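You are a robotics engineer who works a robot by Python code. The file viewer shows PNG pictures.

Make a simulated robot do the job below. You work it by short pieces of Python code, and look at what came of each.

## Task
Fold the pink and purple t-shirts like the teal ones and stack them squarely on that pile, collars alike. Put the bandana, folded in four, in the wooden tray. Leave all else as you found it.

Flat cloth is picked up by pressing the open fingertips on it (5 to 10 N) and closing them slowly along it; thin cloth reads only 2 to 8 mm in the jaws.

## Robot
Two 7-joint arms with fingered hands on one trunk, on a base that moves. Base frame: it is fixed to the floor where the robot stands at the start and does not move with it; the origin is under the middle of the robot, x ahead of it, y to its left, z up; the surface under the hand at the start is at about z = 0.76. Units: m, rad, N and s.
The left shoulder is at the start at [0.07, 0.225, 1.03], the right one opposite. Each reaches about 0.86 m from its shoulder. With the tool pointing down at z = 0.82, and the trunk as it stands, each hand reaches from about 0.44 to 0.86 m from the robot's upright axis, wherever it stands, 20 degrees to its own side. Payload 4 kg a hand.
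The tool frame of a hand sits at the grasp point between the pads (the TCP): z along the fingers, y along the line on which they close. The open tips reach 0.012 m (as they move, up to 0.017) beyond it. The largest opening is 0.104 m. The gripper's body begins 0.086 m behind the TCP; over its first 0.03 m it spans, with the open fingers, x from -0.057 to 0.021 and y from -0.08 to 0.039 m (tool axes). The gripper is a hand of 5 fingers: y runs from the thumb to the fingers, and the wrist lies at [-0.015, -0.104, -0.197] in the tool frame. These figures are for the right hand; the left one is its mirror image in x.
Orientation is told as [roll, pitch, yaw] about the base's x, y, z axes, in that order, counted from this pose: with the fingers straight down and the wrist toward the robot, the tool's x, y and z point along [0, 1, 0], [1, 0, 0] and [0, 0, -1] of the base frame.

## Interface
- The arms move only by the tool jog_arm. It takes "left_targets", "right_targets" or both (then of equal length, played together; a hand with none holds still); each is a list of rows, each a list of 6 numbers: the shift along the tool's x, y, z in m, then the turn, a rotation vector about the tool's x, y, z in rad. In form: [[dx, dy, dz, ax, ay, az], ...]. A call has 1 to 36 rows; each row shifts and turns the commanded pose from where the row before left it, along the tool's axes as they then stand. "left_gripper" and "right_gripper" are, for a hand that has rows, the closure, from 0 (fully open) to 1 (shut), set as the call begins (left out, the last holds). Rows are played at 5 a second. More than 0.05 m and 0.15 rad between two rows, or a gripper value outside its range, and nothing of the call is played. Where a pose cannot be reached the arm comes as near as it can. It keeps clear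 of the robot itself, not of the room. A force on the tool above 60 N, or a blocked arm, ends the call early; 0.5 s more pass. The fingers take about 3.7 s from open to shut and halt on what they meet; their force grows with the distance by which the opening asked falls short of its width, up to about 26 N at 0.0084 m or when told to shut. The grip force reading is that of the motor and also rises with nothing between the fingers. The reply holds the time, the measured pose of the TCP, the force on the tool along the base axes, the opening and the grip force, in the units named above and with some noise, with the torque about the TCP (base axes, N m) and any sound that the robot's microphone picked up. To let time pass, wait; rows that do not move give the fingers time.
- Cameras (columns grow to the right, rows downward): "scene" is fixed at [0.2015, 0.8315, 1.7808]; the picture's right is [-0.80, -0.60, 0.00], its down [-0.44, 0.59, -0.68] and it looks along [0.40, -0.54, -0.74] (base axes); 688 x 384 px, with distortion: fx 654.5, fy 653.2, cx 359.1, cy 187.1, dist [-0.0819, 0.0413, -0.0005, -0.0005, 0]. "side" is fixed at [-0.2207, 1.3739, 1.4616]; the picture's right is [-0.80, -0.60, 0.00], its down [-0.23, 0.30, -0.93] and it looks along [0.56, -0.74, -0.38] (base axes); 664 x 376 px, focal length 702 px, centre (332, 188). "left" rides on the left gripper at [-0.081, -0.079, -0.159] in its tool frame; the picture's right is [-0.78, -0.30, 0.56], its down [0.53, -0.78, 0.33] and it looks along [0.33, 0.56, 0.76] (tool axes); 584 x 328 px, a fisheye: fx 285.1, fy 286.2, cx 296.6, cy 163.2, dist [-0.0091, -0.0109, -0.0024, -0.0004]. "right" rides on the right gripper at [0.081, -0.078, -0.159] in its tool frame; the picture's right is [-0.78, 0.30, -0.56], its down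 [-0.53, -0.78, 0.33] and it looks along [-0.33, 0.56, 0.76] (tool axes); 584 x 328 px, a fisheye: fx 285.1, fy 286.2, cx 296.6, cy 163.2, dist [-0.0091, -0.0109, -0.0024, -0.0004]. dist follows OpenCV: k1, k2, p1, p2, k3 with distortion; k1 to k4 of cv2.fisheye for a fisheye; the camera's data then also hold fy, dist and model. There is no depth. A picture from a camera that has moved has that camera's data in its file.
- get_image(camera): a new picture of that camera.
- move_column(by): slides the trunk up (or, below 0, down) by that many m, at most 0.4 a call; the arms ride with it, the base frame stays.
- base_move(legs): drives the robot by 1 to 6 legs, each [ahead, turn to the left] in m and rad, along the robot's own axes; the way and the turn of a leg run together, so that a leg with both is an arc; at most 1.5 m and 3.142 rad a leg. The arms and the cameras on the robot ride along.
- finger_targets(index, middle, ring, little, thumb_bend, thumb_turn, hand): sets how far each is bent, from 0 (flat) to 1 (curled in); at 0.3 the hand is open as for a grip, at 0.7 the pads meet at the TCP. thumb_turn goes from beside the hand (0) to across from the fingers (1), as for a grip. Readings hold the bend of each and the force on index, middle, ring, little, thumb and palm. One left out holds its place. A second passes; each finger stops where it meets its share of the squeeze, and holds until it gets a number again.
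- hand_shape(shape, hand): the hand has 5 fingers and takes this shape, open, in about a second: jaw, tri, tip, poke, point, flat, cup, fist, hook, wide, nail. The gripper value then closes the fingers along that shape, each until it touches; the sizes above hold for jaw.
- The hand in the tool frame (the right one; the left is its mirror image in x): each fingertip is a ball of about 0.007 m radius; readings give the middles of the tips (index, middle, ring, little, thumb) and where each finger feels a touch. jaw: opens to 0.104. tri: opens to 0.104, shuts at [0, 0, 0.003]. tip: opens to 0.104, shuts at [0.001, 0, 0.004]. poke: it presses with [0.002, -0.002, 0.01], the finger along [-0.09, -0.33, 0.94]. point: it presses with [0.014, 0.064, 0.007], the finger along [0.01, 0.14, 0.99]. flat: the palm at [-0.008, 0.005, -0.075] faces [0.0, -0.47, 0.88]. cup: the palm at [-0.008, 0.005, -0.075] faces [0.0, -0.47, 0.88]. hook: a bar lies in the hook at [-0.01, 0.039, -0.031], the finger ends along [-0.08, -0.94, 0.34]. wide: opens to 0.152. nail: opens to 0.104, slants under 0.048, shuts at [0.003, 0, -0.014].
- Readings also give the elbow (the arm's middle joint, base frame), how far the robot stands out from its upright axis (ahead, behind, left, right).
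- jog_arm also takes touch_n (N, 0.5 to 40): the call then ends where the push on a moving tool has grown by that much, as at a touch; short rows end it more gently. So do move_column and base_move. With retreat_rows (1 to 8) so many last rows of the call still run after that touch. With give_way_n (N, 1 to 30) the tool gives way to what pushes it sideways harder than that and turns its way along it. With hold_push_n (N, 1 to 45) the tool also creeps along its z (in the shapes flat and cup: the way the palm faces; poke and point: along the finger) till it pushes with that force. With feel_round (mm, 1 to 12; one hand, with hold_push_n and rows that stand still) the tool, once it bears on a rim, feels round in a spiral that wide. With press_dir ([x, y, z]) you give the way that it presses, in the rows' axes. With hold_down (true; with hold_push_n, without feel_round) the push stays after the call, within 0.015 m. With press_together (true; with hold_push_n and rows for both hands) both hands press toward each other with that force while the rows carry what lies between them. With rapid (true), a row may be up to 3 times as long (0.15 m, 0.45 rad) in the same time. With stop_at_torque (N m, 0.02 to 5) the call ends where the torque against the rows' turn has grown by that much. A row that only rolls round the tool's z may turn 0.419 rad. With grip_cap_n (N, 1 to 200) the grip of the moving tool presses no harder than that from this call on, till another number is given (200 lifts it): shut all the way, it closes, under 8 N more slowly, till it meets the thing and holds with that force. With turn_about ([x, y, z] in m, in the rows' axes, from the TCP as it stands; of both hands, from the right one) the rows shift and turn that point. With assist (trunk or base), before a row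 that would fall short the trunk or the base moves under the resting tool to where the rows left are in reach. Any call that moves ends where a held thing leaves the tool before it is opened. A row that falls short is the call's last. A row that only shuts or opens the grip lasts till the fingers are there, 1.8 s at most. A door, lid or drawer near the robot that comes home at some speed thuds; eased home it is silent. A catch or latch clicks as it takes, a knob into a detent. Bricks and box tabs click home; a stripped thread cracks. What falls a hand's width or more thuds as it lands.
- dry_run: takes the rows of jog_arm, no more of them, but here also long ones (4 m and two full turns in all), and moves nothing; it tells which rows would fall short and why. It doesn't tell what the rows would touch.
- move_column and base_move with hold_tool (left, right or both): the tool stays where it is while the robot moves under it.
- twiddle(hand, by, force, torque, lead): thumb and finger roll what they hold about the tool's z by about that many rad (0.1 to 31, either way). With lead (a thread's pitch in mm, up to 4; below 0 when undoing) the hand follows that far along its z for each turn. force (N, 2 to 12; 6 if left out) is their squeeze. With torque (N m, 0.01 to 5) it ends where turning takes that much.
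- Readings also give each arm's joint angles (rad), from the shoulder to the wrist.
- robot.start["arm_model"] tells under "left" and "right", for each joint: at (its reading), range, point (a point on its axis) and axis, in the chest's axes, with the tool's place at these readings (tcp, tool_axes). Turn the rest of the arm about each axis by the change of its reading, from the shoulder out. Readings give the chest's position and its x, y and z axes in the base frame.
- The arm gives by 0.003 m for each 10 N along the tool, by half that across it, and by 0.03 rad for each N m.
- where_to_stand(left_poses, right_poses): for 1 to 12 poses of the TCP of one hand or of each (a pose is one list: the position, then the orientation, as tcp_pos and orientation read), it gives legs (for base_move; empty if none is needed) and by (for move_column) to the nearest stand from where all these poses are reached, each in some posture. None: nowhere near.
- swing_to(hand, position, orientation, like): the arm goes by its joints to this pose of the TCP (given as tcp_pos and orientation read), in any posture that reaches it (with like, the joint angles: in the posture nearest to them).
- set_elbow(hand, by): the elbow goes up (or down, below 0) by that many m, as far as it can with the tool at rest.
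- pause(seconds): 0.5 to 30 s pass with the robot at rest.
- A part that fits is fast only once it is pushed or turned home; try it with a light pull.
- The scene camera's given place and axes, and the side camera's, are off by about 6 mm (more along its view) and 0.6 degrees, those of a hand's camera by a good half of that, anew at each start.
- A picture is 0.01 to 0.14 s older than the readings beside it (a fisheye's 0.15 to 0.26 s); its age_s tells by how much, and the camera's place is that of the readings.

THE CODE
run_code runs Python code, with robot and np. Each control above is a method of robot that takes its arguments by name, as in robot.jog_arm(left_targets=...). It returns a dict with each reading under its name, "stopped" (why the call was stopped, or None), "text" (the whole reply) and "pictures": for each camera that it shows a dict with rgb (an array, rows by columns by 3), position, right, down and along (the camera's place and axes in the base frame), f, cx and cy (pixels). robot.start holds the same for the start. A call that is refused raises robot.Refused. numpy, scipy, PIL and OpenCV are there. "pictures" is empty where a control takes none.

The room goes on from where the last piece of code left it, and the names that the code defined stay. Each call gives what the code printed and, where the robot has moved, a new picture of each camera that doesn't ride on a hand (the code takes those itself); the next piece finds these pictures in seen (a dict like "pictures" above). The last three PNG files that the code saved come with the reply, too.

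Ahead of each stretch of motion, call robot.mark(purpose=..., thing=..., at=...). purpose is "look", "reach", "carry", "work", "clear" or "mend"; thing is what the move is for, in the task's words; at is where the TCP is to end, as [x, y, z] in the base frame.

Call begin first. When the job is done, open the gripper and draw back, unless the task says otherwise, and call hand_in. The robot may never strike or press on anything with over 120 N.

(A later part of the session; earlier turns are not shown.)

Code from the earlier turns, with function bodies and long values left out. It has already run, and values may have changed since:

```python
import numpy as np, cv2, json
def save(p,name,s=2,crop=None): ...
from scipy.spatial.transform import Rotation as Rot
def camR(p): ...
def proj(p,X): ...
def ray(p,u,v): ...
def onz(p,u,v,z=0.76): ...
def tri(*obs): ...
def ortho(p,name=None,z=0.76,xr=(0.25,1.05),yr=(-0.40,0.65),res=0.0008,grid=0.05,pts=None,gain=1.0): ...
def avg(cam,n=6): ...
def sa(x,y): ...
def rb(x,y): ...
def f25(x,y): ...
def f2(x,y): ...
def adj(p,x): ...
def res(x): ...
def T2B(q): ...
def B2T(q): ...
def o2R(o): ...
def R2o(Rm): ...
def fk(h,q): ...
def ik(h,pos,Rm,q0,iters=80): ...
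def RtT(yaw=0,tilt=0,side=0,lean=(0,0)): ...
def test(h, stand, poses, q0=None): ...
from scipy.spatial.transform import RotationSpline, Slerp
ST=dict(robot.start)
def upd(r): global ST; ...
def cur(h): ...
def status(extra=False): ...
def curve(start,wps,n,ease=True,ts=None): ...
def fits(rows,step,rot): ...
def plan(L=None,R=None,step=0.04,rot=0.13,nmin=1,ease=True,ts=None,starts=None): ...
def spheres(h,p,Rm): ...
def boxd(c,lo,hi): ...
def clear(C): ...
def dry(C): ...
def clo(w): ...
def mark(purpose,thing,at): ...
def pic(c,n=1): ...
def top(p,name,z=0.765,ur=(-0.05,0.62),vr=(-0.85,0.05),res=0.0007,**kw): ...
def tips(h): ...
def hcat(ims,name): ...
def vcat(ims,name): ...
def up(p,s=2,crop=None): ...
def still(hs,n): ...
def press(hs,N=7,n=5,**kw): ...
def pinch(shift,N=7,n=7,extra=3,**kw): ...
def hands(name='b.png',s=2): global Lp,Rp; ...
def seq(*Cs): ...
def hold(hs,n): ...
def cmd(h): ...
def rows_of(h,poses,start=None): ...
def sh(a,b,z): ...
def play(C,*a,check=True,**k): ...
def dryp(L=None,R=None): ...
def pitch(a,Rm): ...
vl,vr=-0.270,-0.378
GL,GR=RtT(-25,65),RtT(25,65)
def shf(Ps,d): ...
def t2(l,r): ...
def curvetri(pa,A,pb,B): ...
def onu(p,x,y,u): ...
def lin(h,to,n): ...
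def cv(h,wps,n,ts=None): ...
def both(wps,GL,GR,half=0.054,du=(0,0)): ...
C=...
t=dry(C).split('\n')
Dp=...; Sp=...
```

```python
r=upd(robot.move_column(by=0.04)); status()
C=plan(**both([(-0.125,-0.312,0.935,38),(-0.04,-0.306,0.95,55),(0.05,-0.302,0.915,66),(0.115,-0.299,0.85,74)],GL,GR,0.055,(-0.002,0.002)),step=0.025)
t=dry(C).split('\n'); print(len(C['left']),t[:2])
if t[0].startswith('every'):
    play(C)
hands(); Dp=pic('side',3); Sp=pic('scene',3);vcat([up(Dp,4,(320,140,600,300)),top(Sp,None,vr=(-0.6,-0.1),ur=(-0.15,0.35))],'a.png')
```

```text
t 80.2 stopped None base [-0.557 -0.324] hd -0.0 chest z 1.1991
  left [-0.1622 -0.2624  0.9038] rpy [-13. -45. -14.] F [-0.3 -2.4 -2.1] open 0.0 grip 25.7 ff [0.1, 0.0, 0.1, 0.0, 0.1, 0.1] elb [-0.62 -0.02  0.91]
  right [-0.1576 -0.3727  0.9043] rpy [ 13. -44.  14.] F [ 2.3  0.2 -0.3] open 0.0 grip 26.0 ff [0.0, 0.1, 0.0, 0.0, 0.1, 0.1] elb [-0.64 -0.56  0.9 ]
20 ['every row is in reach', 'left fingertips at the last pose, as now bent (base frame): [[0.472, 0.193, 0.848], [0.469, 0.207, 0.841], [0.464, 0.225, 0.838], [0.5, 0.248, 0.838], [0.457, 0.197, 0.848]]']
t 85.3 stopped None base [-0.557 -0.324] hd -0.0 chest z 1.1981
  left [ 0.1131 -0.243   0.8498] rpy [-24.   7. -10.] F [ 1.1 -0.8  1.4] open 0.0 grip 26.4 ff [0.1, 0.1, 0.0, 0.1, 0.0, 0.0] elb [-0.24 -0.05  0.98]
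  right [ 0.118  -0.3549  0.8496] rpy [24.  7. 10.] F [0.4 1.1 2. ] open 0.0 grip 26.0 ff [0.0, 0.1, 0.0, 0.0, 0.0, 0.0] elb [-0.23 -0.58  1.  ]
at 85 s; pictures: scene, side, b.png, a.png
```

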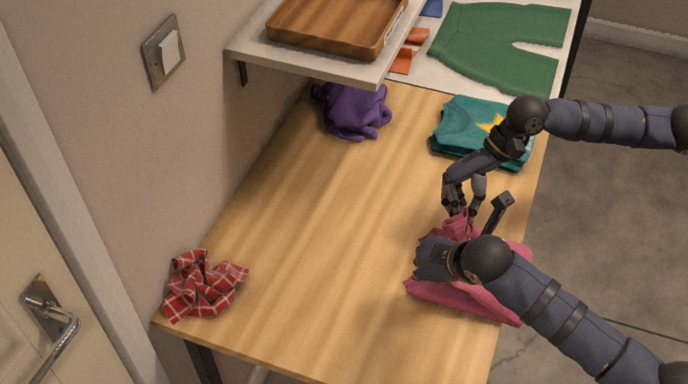

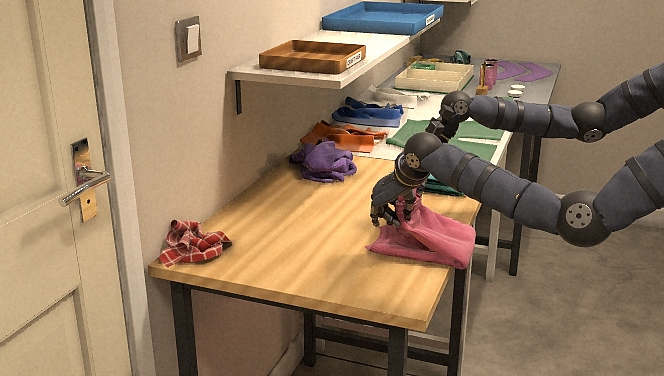

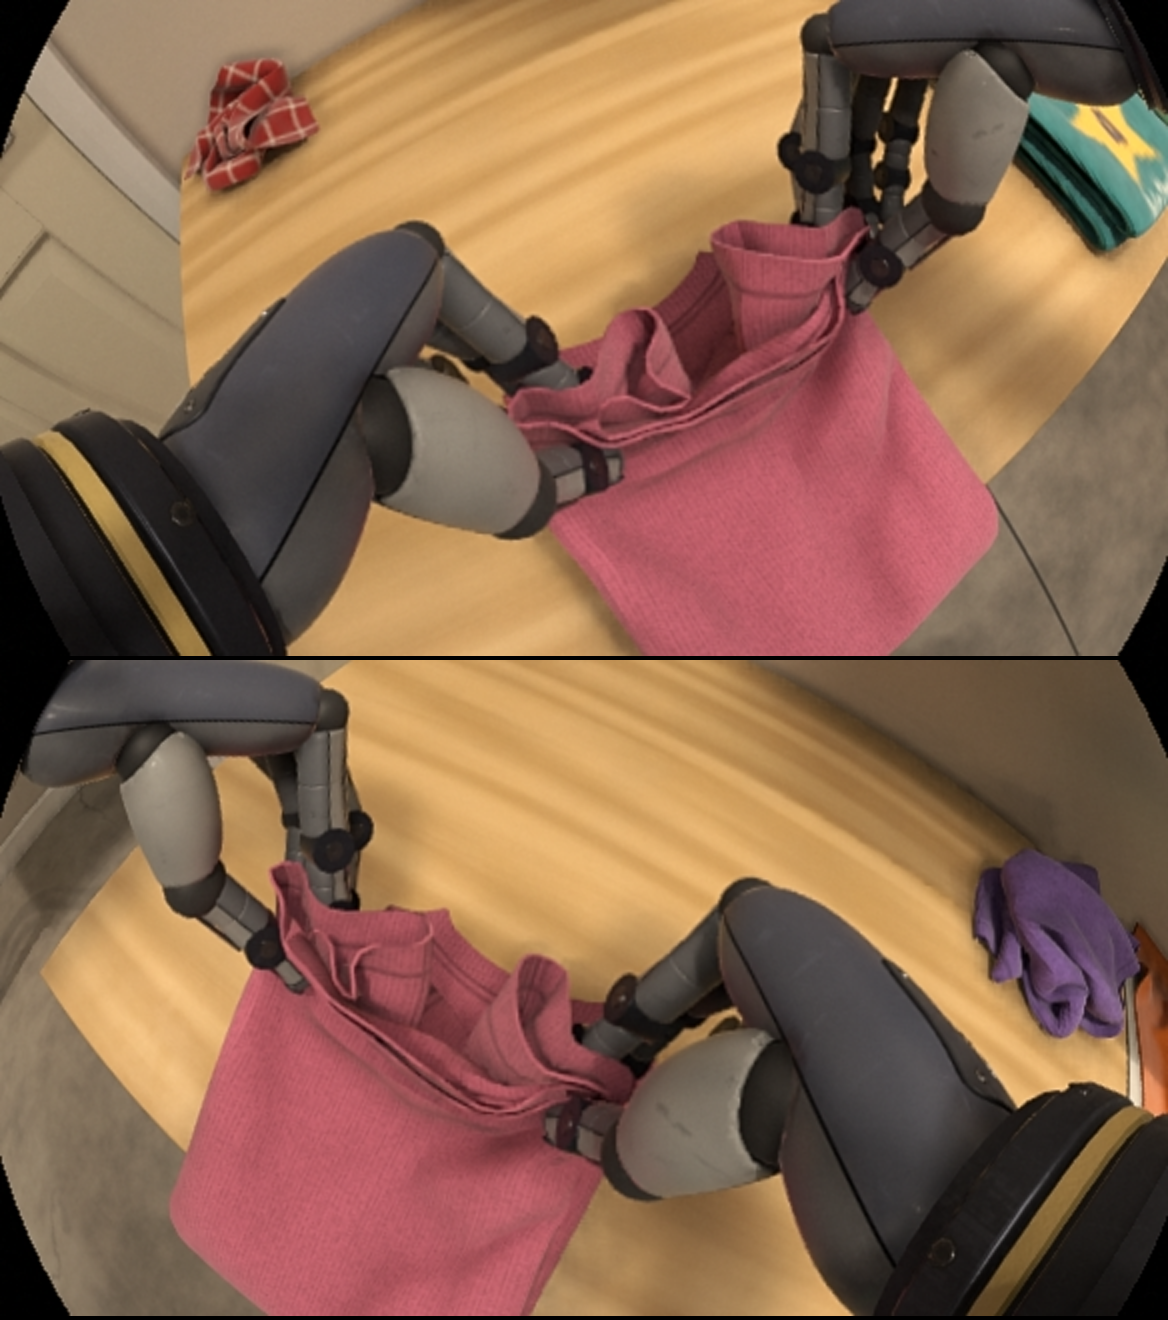

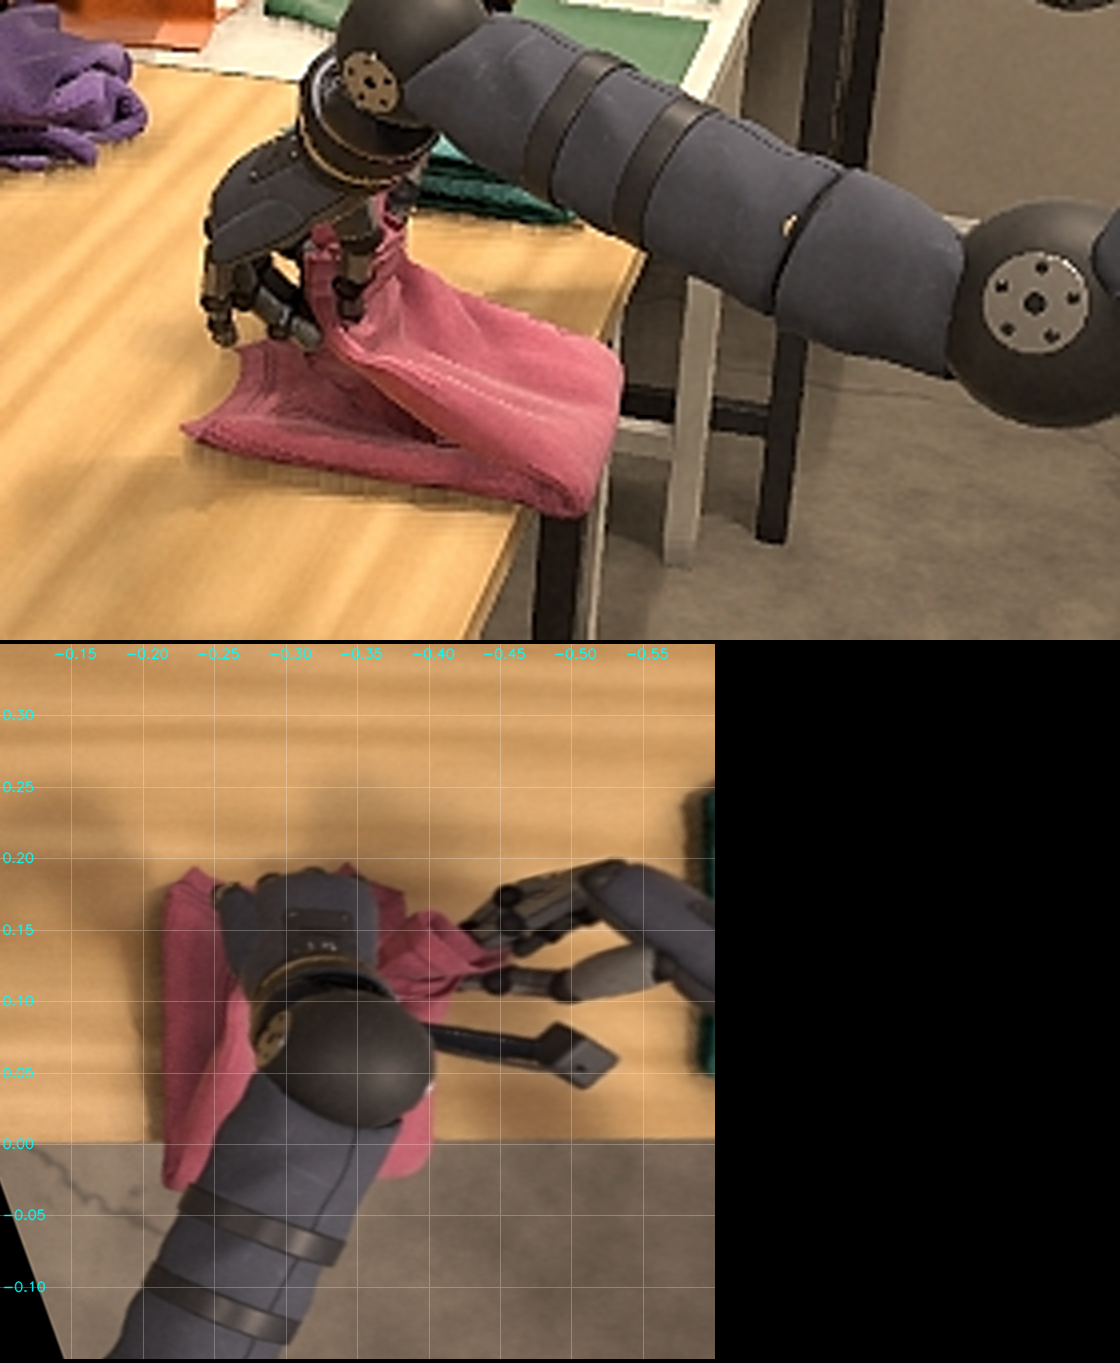

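```python
for a in (88,84,80):
    C=plan(**both([(0.133,-0.298,0.825,a-5),(0.143,-0.298,0.799,a)],GL,GR,0.055,(-0.002,0.002)),step=0.012)
    t=dry(C).split('\n'); print(a,t[0][:150])
    if t[0].startswith('every'): break
play(C)
mark('clear','pink t-shirt',(0.17,-0.35,0.87))
C=plan(**both([(0.165,-0.298,0.799,a-12),(0.195,-0.298,0.80,a-28),(0.19,-0.298,0.86,a-35)],GL,GR,0.055,(-0.002,0.002)),step=0.015)
C=seq(hold(['left','right'],4),C); t=dry(C).split('\n'); print(t[0][:150])
if t[0].startswith('every'): play(C,lg=clo(0.025),rg=clo(0.025))
hands(); Dp=pic('side',3); Sp=pic('scene',3);vcat([up(Dp,4,(320,140,600,300)),top(Sp,None,vr=(-0.6,-0.1),ur=(-0.15,0.35))],'a.png')
```

```text
88 left hand would fall short: row 7 (row 7: joint 4 at its end (1 is at the shoulder); short by 0.007 m and 0.017 rad; the last pose is in reach with th
84 every row is in reach
t 87.9 stopped None base [-0.557 -0.324] hd -0.0 chest z 1.1978
  left [ 0.1402 -0.2429  0.798 ] rpy [-26.  16. -11.] F [ 1.6 -0.8  3.3] open 0.0 grip 26.0 ff [0.0, 0.0, 0.0, 0.1, 0.0, 0.0] elb [-0.19 -0.1   1.05]
  right [ 0.1434 -0.3522  0.8011] rpy [26. 16. 11.] F [1.3 1.  2. ] open 0.0 grip 25.6 ff [0.1, 0.0, 0.0, 0.0, 0.0, 0.1] elb [-0.18 -0.5   1.1 ]
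every row is in reach
t 93.2 stopped None base [-0.557 -0.324] hd -0.0 chest z 1.1992
  left [ 0.1878 -0.243   0.8597] rpy [-20. -17. -11.] F [ 1.6 -1.5  0.5] open 0.0273 grip 0.1 ff [0.1, 0.1, 0.0, 0.1, 0.0, 0.0] elb [-0.25 -0.06  0.98]
  right [ 0.1913 -0.3541  0.86  ] rpy [ 19. -18.  11.] F [ 1.6 -0.8  0.7] open 0.0227 grip 0.1 ff [0.0, 0.0, 0.0, 0.1, 0.0, 0.0] elb [-0.23 -0.58  1.  ]
at 93 s; pictures: scene, side, b.png, a.png
```

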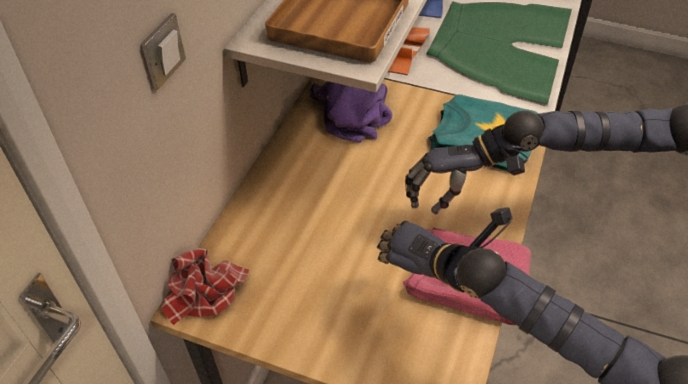

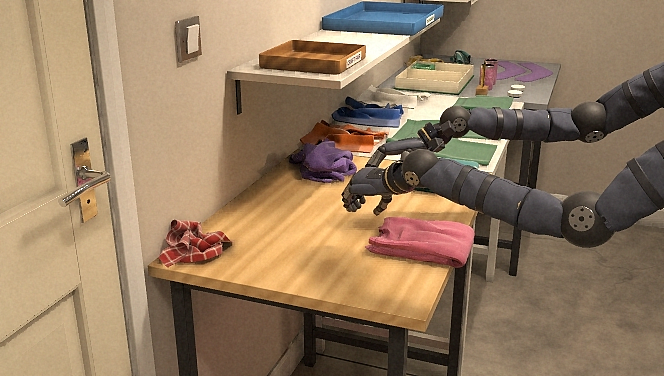

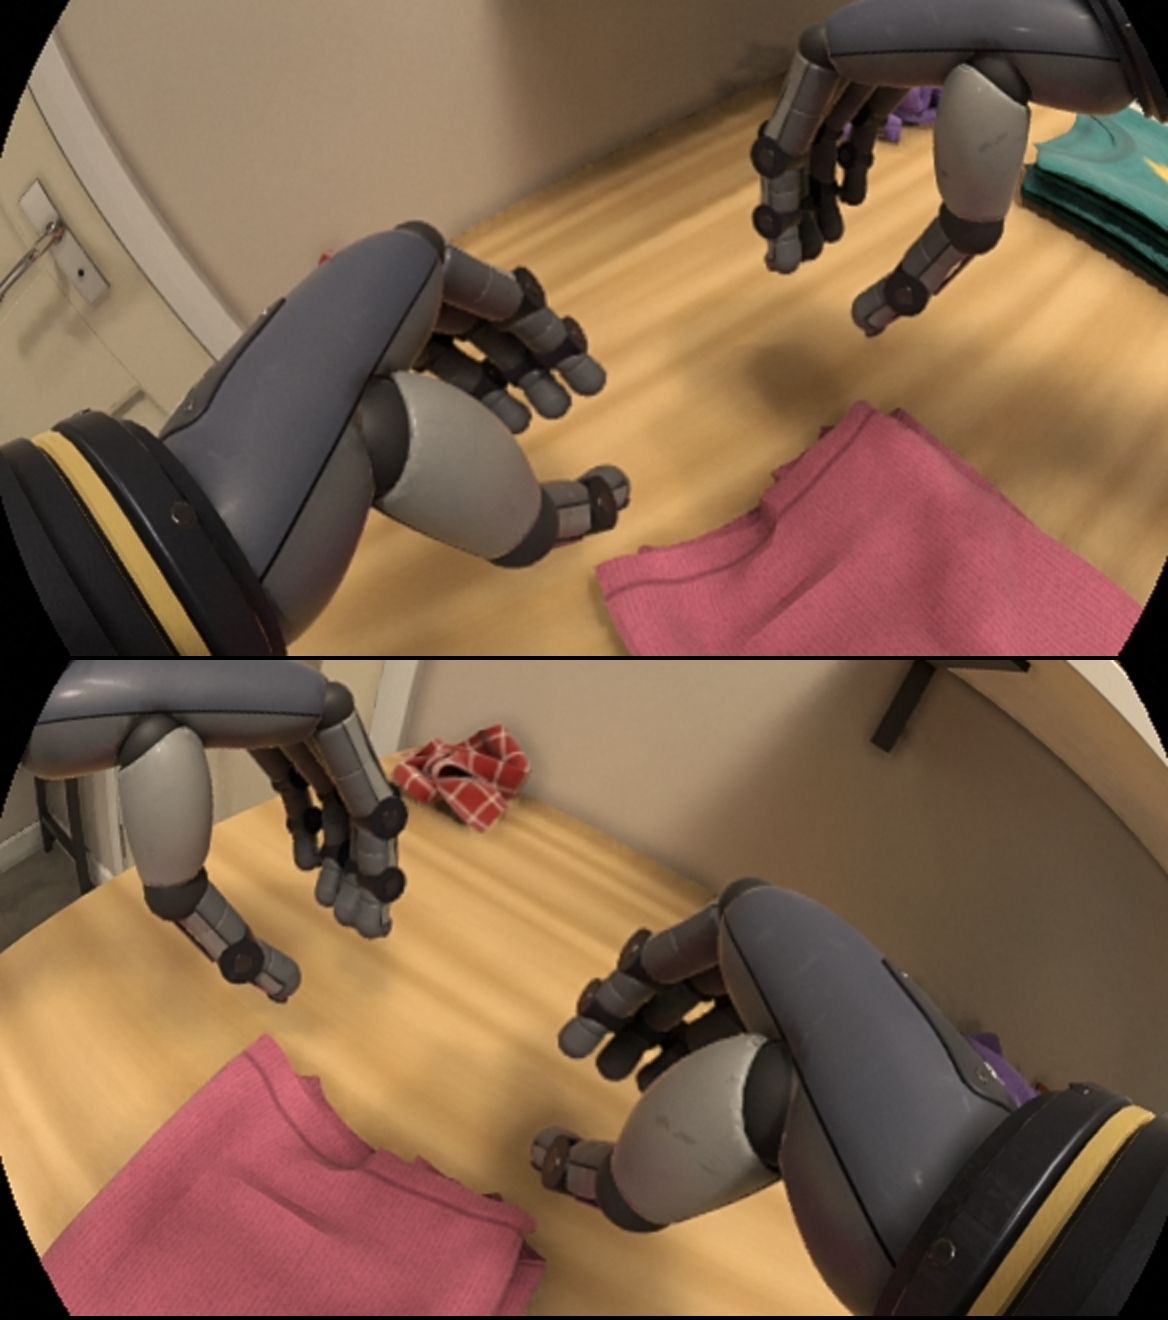

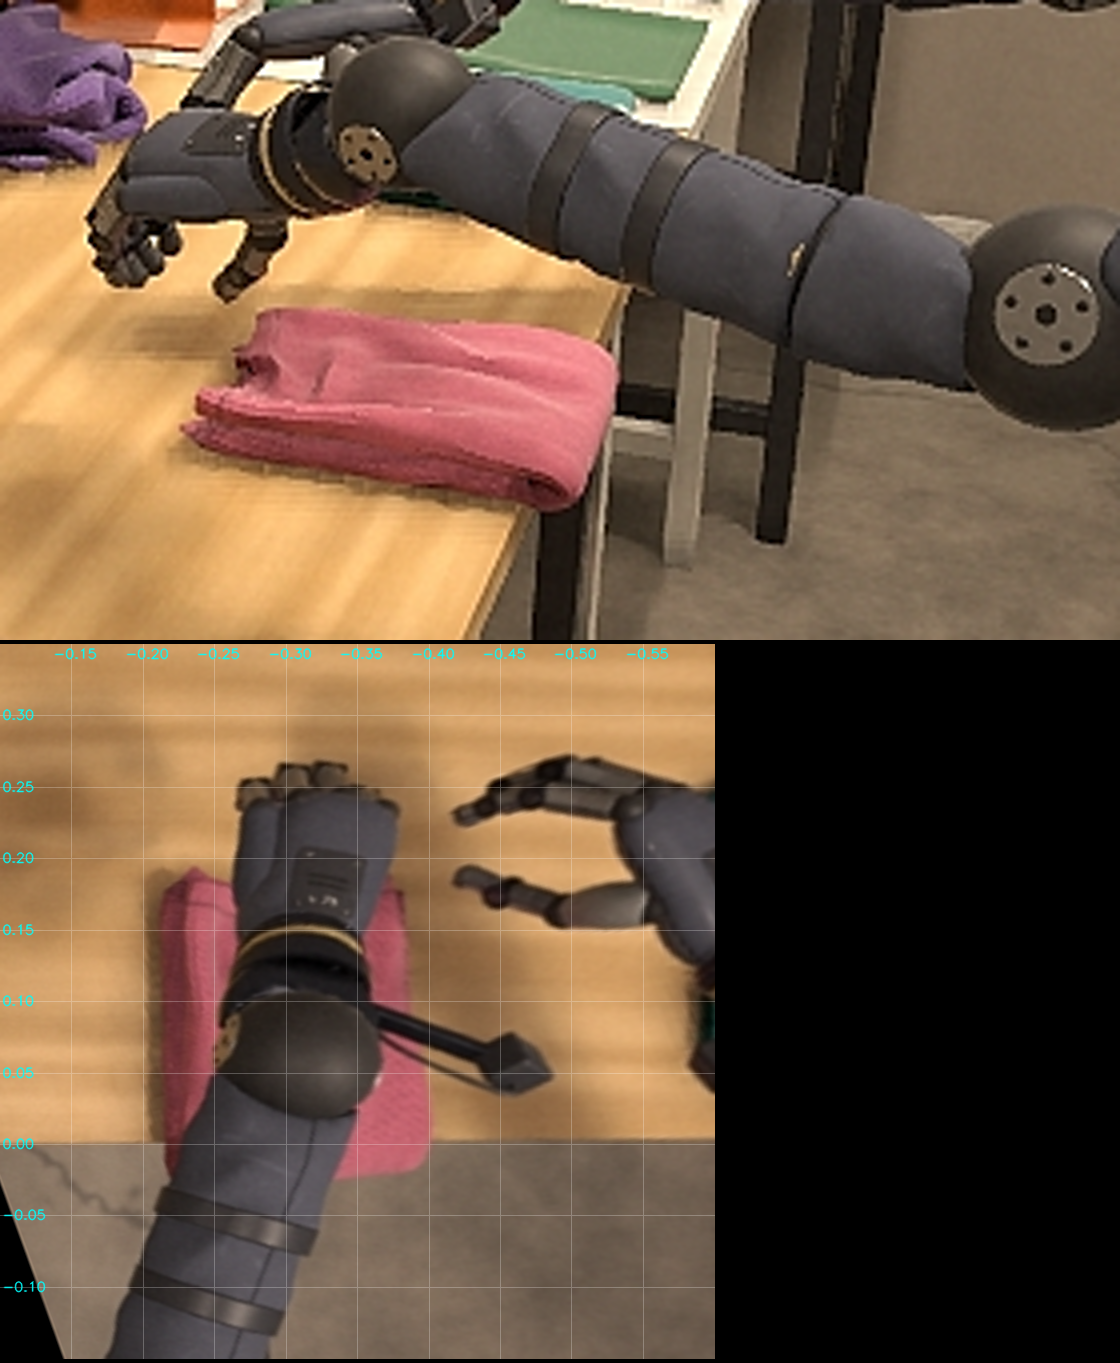

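```python
def Rup(al,yaw=0):
    a=np.radians(al); z=np.array([np.cos(a),0,-np.sin(a)]); y=np.array([-np.sin(a),0,-np.cos(a)])
    return Rot.from_euler('z',yaw,degrees=True).as_matrix()@np.stack([np.cross(y,z),y,z],1)
def rotu(a,Rm): return Rot.from_euler('x',a,degrees=True).as_matrix()@Rm
def Rz(a): return Rot.from_euler('z',a,degrees=True).as_matrix()
def LeanYaw(yaw,lu,lv=0): return RtT(yaw,0,0,(lu,lv))
print(np.allclose(LeanYaw(180,70),Rup(20),atol=1e-6))
status(True)
for dz in (0,0.1,0.2):
  for sgn in (1,-1):
    Ps=[((0.05,-0.40,0.88),LeanYaw(sgn*60,30)),((-0.06,-0.33,0.85),LeanYaw(sgn*120,55)),((-0.08,-0.305,0.775),LeanYaw(sgn*179.9,72)),((-0.02,-0.305,0.775),LeanYaw(sgn*179.9,72)),
        ((0.0,-0.32,0.90),LeanYaw(sgn*179.9,50)),((0.05,-0.36,0.99),LeanYaw(sgn*170,35)),((0.08,-0.45,1.02),LeanYaw(sgn*120,20)),((0.12,-0.55,1.02),LeanYaw(sgn*60,15)),((0.19,-0.68,1.02),LeanYaw(0,25)),((0.07,-0.68,0.83),LeanYaw(0,45))]
    print(dz,sgn,dryp(R=shf(Ps,(0,0,-dz))))
```

```text
True
t 93.2 stopped None base [-0.557 -0.324] hd -0.0 chest z 1.1992
  left [ 0.1878 -0.243   0.8597] rpy [-20. -17. -11.] F [ 1.6 -1.5  0.5] open 0.0273 grip 0.1 ff [0.1, 0.1, 0.0, 0.1, 0.0, 0.0] elb [-0.25 -0.06  0.98]
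     q [0.777, 0.14, -0.414, 1.011, 0.689, -0.74, 0.028] tips [[-0.0057, 0.0208, 0.004], [0.0101, 0.0189, 0.0038], [0.0269, 0.0199, 0.0006], [0.0419, 0.022, -0.0119], [0.0, -0.0214, 0.0013]]
  right [ 0.1913 -0.3541  0.86  ] rpy [ 19. -18.  11.] F [ 1.6 -0.8  0.7] open 0.0227 grip 0.1 ff [0.0, 0.0, 0.0, 0.1, 0.0, 0.0] elb [-0.23 -0.58  1.  ]
     q [0.857, 0.141, -0.667, 0.958, 0.67, -0.632, 0.267] tips [[0.0056, 0.0188, 0.0035], [-0.0109, 0.0198, 0.0037], [-0.0265, 0.0196, 0.0], [-0.0422, 0.022, -0.0134], [0.0002, -0.0213, 0.0022]]
0 1 every row is in reach
0 -1 right hand would fall short: row 2, 3, 4, 5, 6, 7, 8 (row 2: the arm would meet the robot's body; short by 0.015 m and 0.122 rad; another posture of the arm reaches the last pose; with assist the robot looks for a place from which the rows are in reach)
0.1 1 every row is in reach
0.1 -1 right hand would fall short: row 2, 3, 4, 5, 6, 7, 8 (row 2: the arm would meet the robot's body; short by 0.024 m and 0.192 rad; another posture of the arm reaches the last pose; with assist the robot looks for a place from which the rows are in reach)
0.2 1 every row is in reach
0.2 -1 right hand would fall short: row 2, 3, 4, 5, 6, 7 (row 2: the arm would meet the robot's body; short by 0.053 m and 0.436 rad; another posture of the arm reaches the last pose; with assist the robot looks for a place from which the rows are in reach)
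at 93 s; pictures: scene, side
```

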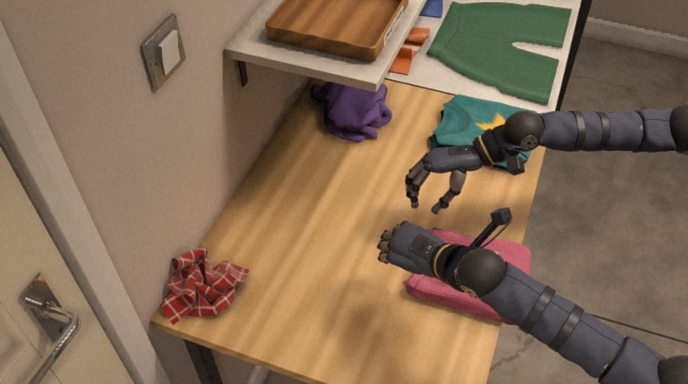

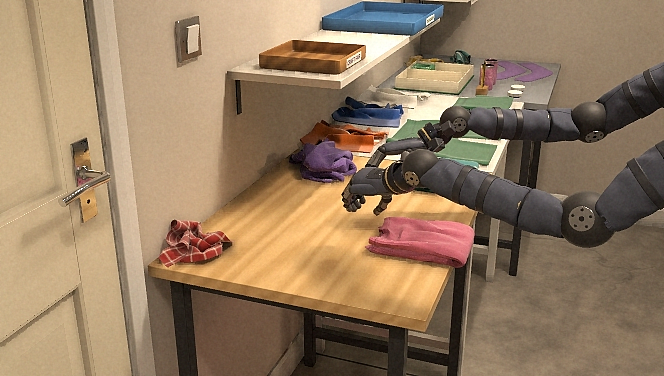

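```python
mark('reach','pink t-shirt',(-0.012,-0.31,0.775))
C=plan(L=[((0.17,-0.24,0.86),RtT(-30,10)),((0.13,-0.27,0.84),RtT(-55,0)),((0.105,-0.30,0.80),RtT(-70))],
       R=[((0.08,-0.44,0.88),LeanYaw(60,30)),((-0.04,-0.38,0.85),LeanYaw(120,55)),((-0.095,-0.311,0.772),LeanYaw(179.9,74))],ts=[1,2,3],step=0.035,rot=0.14)
t=dry(C).split('\n'); print(len(C['left']),clear(C),t[0][:200])
if t[0].startswith('every') and clear(C)['hands']>0.01:
    play(C,lg=clo(0.07),rg=clo(0.07),quiet=True)
    r=press(['left'],3,5)
    p,Rm=cur('left')
    r=upd(robot.jog_arm(left_targets=rows_of('left',lin('left',(p+[-0.02,0,0],Rm),4),cur('left')),hold_push_n=3)); status(True)
    hands(); Dp=pic('side',3); Sp=pic('scene',3);vcat([up(Dp,4,(320,140,600,300)),top(Sp,None,vr=(-0.6,-0.1),ur=(-0.15,0.35))],'a.png')
```

```text
32 {'left': {'shelf': np.float64(0.196), 'wall': np.float64(0.34), 'table': np.float64(0.05)}, 'right': {'shelf': np.float64(0.137), 'wall': np.float64(0.343), 'table': np.float64(0.099)}, 'hands': np.float64(0.064)} every row is in reach
t 101.5 stopped None base [-0.557 -0.324] hd -0.0 chest z 1.1996
  left [ 0.1057 -0.3002  0.8004] rpy [  0.  -0. -70.] F [-0.2 -0.4  1.2] open 0.0662 grip 0.1 ff [0.0, 0.1, 0.1, 0.1, 0.1, 0.0] elb [-0.21 -0.1   1.03]
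  right [-0.0945 -0.3104  0.7723] rpy [ -0.  74. 180.] F [ 1.8 -0.7  1.3] open 0.0713 grip 0.1 ff [0.0, 0.1, 0.0, 0.1, 0.0, 0.0] elb [-0.23 -0.6   1.  ]
t 102.8 stopped None base [-0.557 -0.324] hd -0.0 chest z 1.1996
  left [ 0.0855 -0.3006  0.7986] rpy [  0.  -0. -70.] F [0.1 1.4 1.7] open 0.0662 grip 0.2 ff [0.1, 0.1, 0.0, 0.0, 0.0, 0.0] elb [-0.23 -0.08  1.  ]
     q [0.888, 0.084, -0.651, 0.855, 1.031, -1.166, -0.906] tips [[-0.0054, 0.0421, 0.0036], [0.0109, 0.0423, 0.0044], [0.0268, 0.0443, 0.0021], [0.0434, 0.0435, -0.0124], [0.0007, -0.0429, 0.0028]]
  right [-0.0946 -0.3102  0.7724] rpy [ -0.  74. 180.] F [ 1.8 -0.6  1.2] open 0.0713 grip 0.1 ff [0.0, 0.0, 0.0, 0.0, 0.0, 0.0] elb [-0.23 -0.6   1.  ]
     q [0.935, 0.201, -1.812, 1.752, 0.237, -1.492, -1.344] tips [[0.0056, 0.0424, 0.0046], [-0.0106, 0.0417, 0.0038], [-0.0271, 0.0414, 0.0014], [-0.0435, 0.0448, -0.0138], [-0.0002, -0.0425, 0.0032]]
at 103 s; pictures: scene, side, b.png, a.png
```

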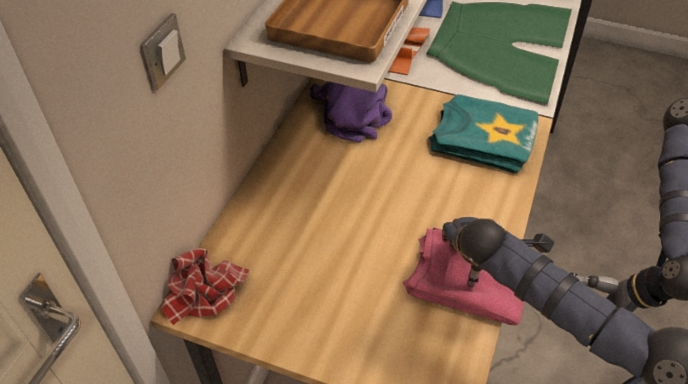

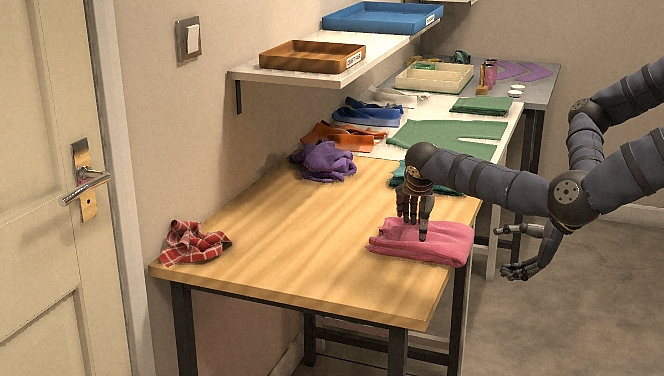

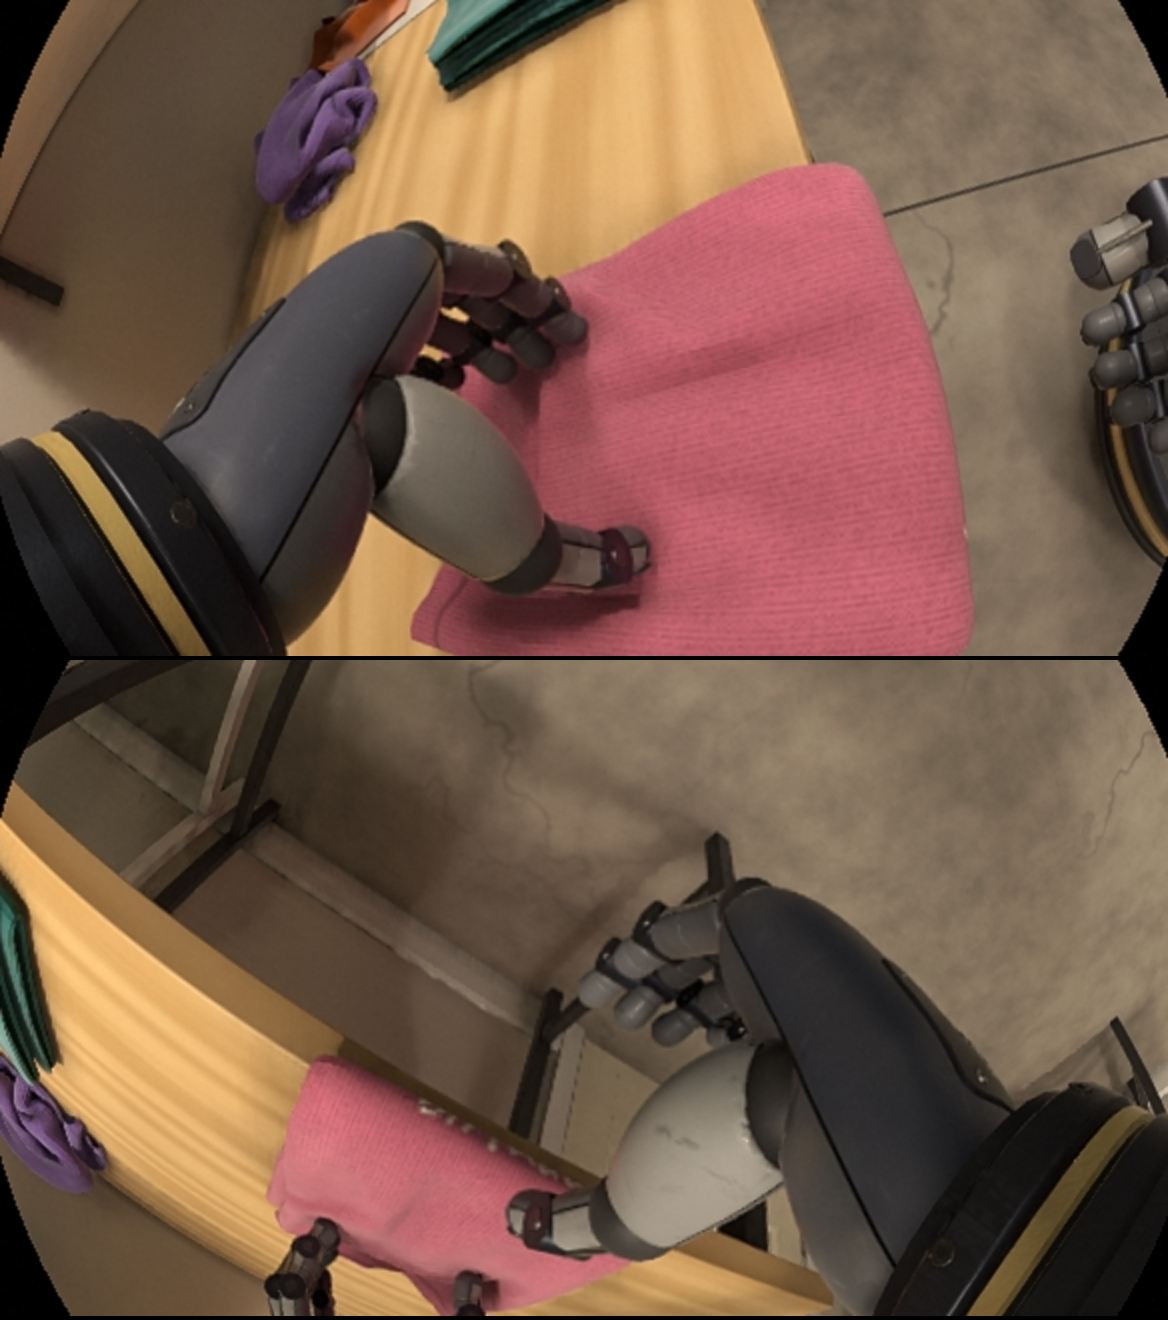

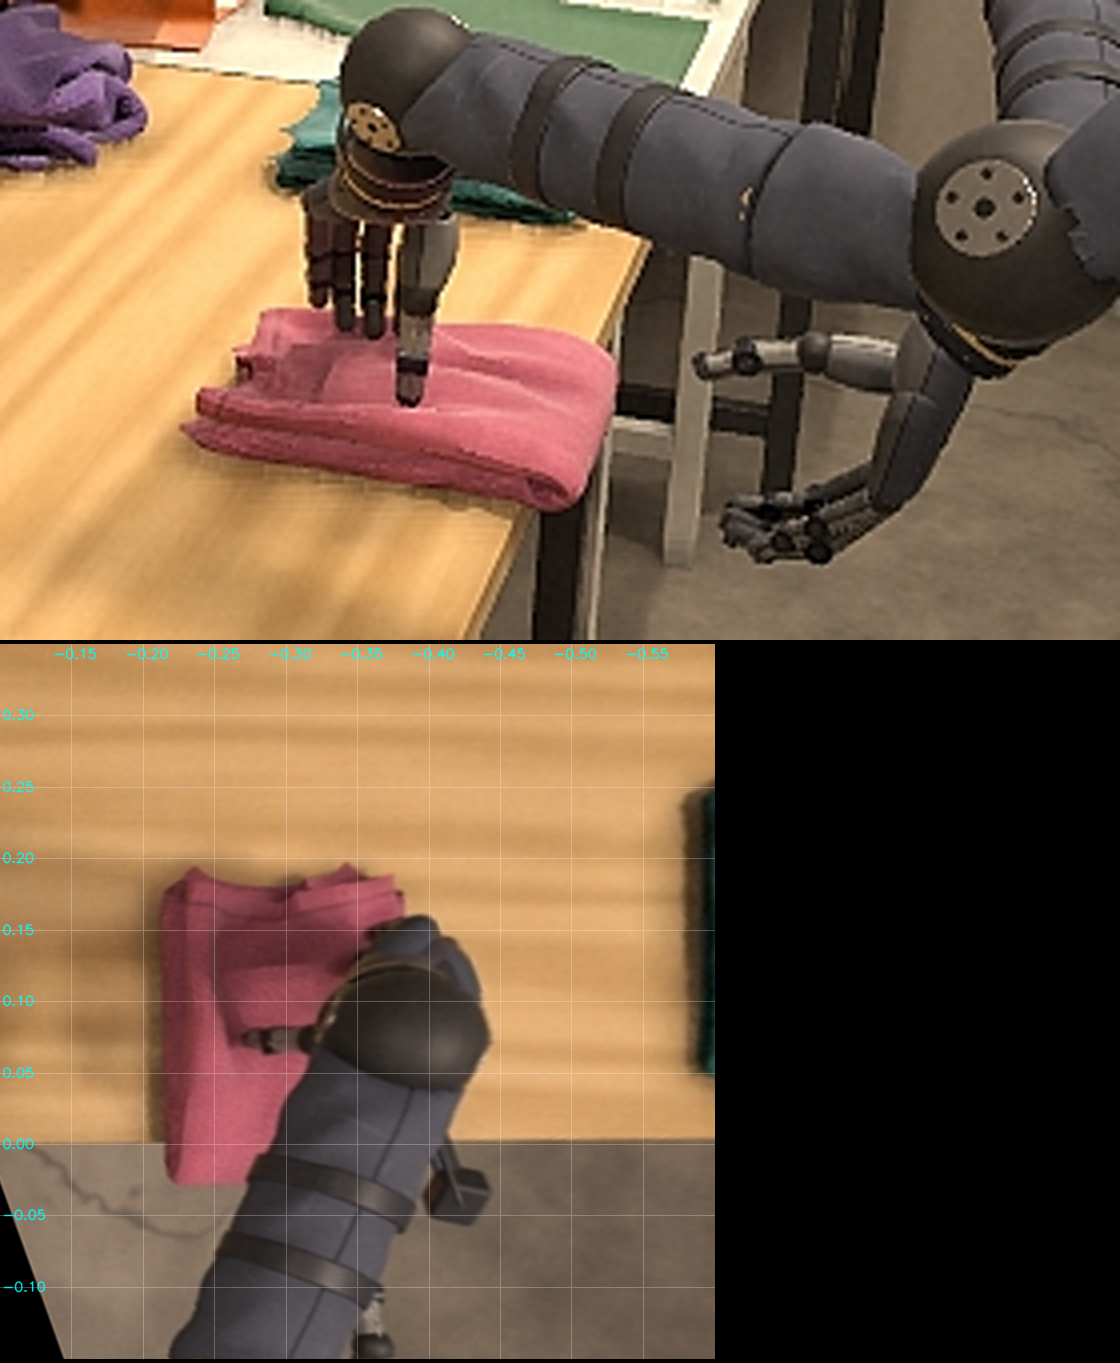

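```python
p,Rm=cur('left')
play(plan(L=[((p[0],p[1],0.781),Rm)],step=0.01))
p,Rm=cur('left')
r=upd(robot.jog_arm(left_targets=rows_of('left',lin('left',(p+[-0.02,0,0],Rm),4),cur('left')),hold_push_n=5)); status()
hands(); Dp=pic('side',3); Sp=pic('scene',3);vcat([up(Dp,4,(320,140,600,300)),top(Sp,None,vr=(-0.6,-0.1),ur=(-0.15,0.35))],'a.png')
```

```text
t 103.8 stopped None base [-0.557 -0.324] hd -0.0 chest z 1.1997
  left [ 0.0853 -0.3002  0.7827] rpy [  0.  -0. -70.] F [ 0.3 -0.7  6.1] open 0.0664 grip 0.0 ff [0.1, 0.1, 0.0, 0.0, 0.0, 0.1] elb [-0.23 -0.09  1.  ]
  right [-0.095  -0.3103  0.7727] rpy [ -0.  74. 180.] F [ 1.7 -0.5  1.3] open 0.0713 grip 0.1 ff [0.1, 0.0, 0.0, 0.1, 0.0, 0.0] elb [-0.23 -0.6   1.  ]
t 105.1 stopped None base [-0.557 -0.324] hd -0.0 chest z 1.1996
  left [ 0.0663 -0.3005  0.7829] rpy [  0.  -0. -70.] F [ 1.6 -0.7  4.8] open 0.0494 grip 2.5 ff [0.0, 0.0, 0.0, 0.1, 0.0, 0.0] elb [-0.24 -0.07  0.98]
  right [-0.0948 -0.3104  0.7726] rpy [ -0.  74. 180.] F [ 1.7 -0.5  1.3] open 0.0713 grip 0.0 ff [0.0, 0.0, 0.1, 0.0, 0.0, 0.1] elb [-0.23 -0.6   1.  ]
at 106 s; pictures: scene, side, b.png, a.png
```

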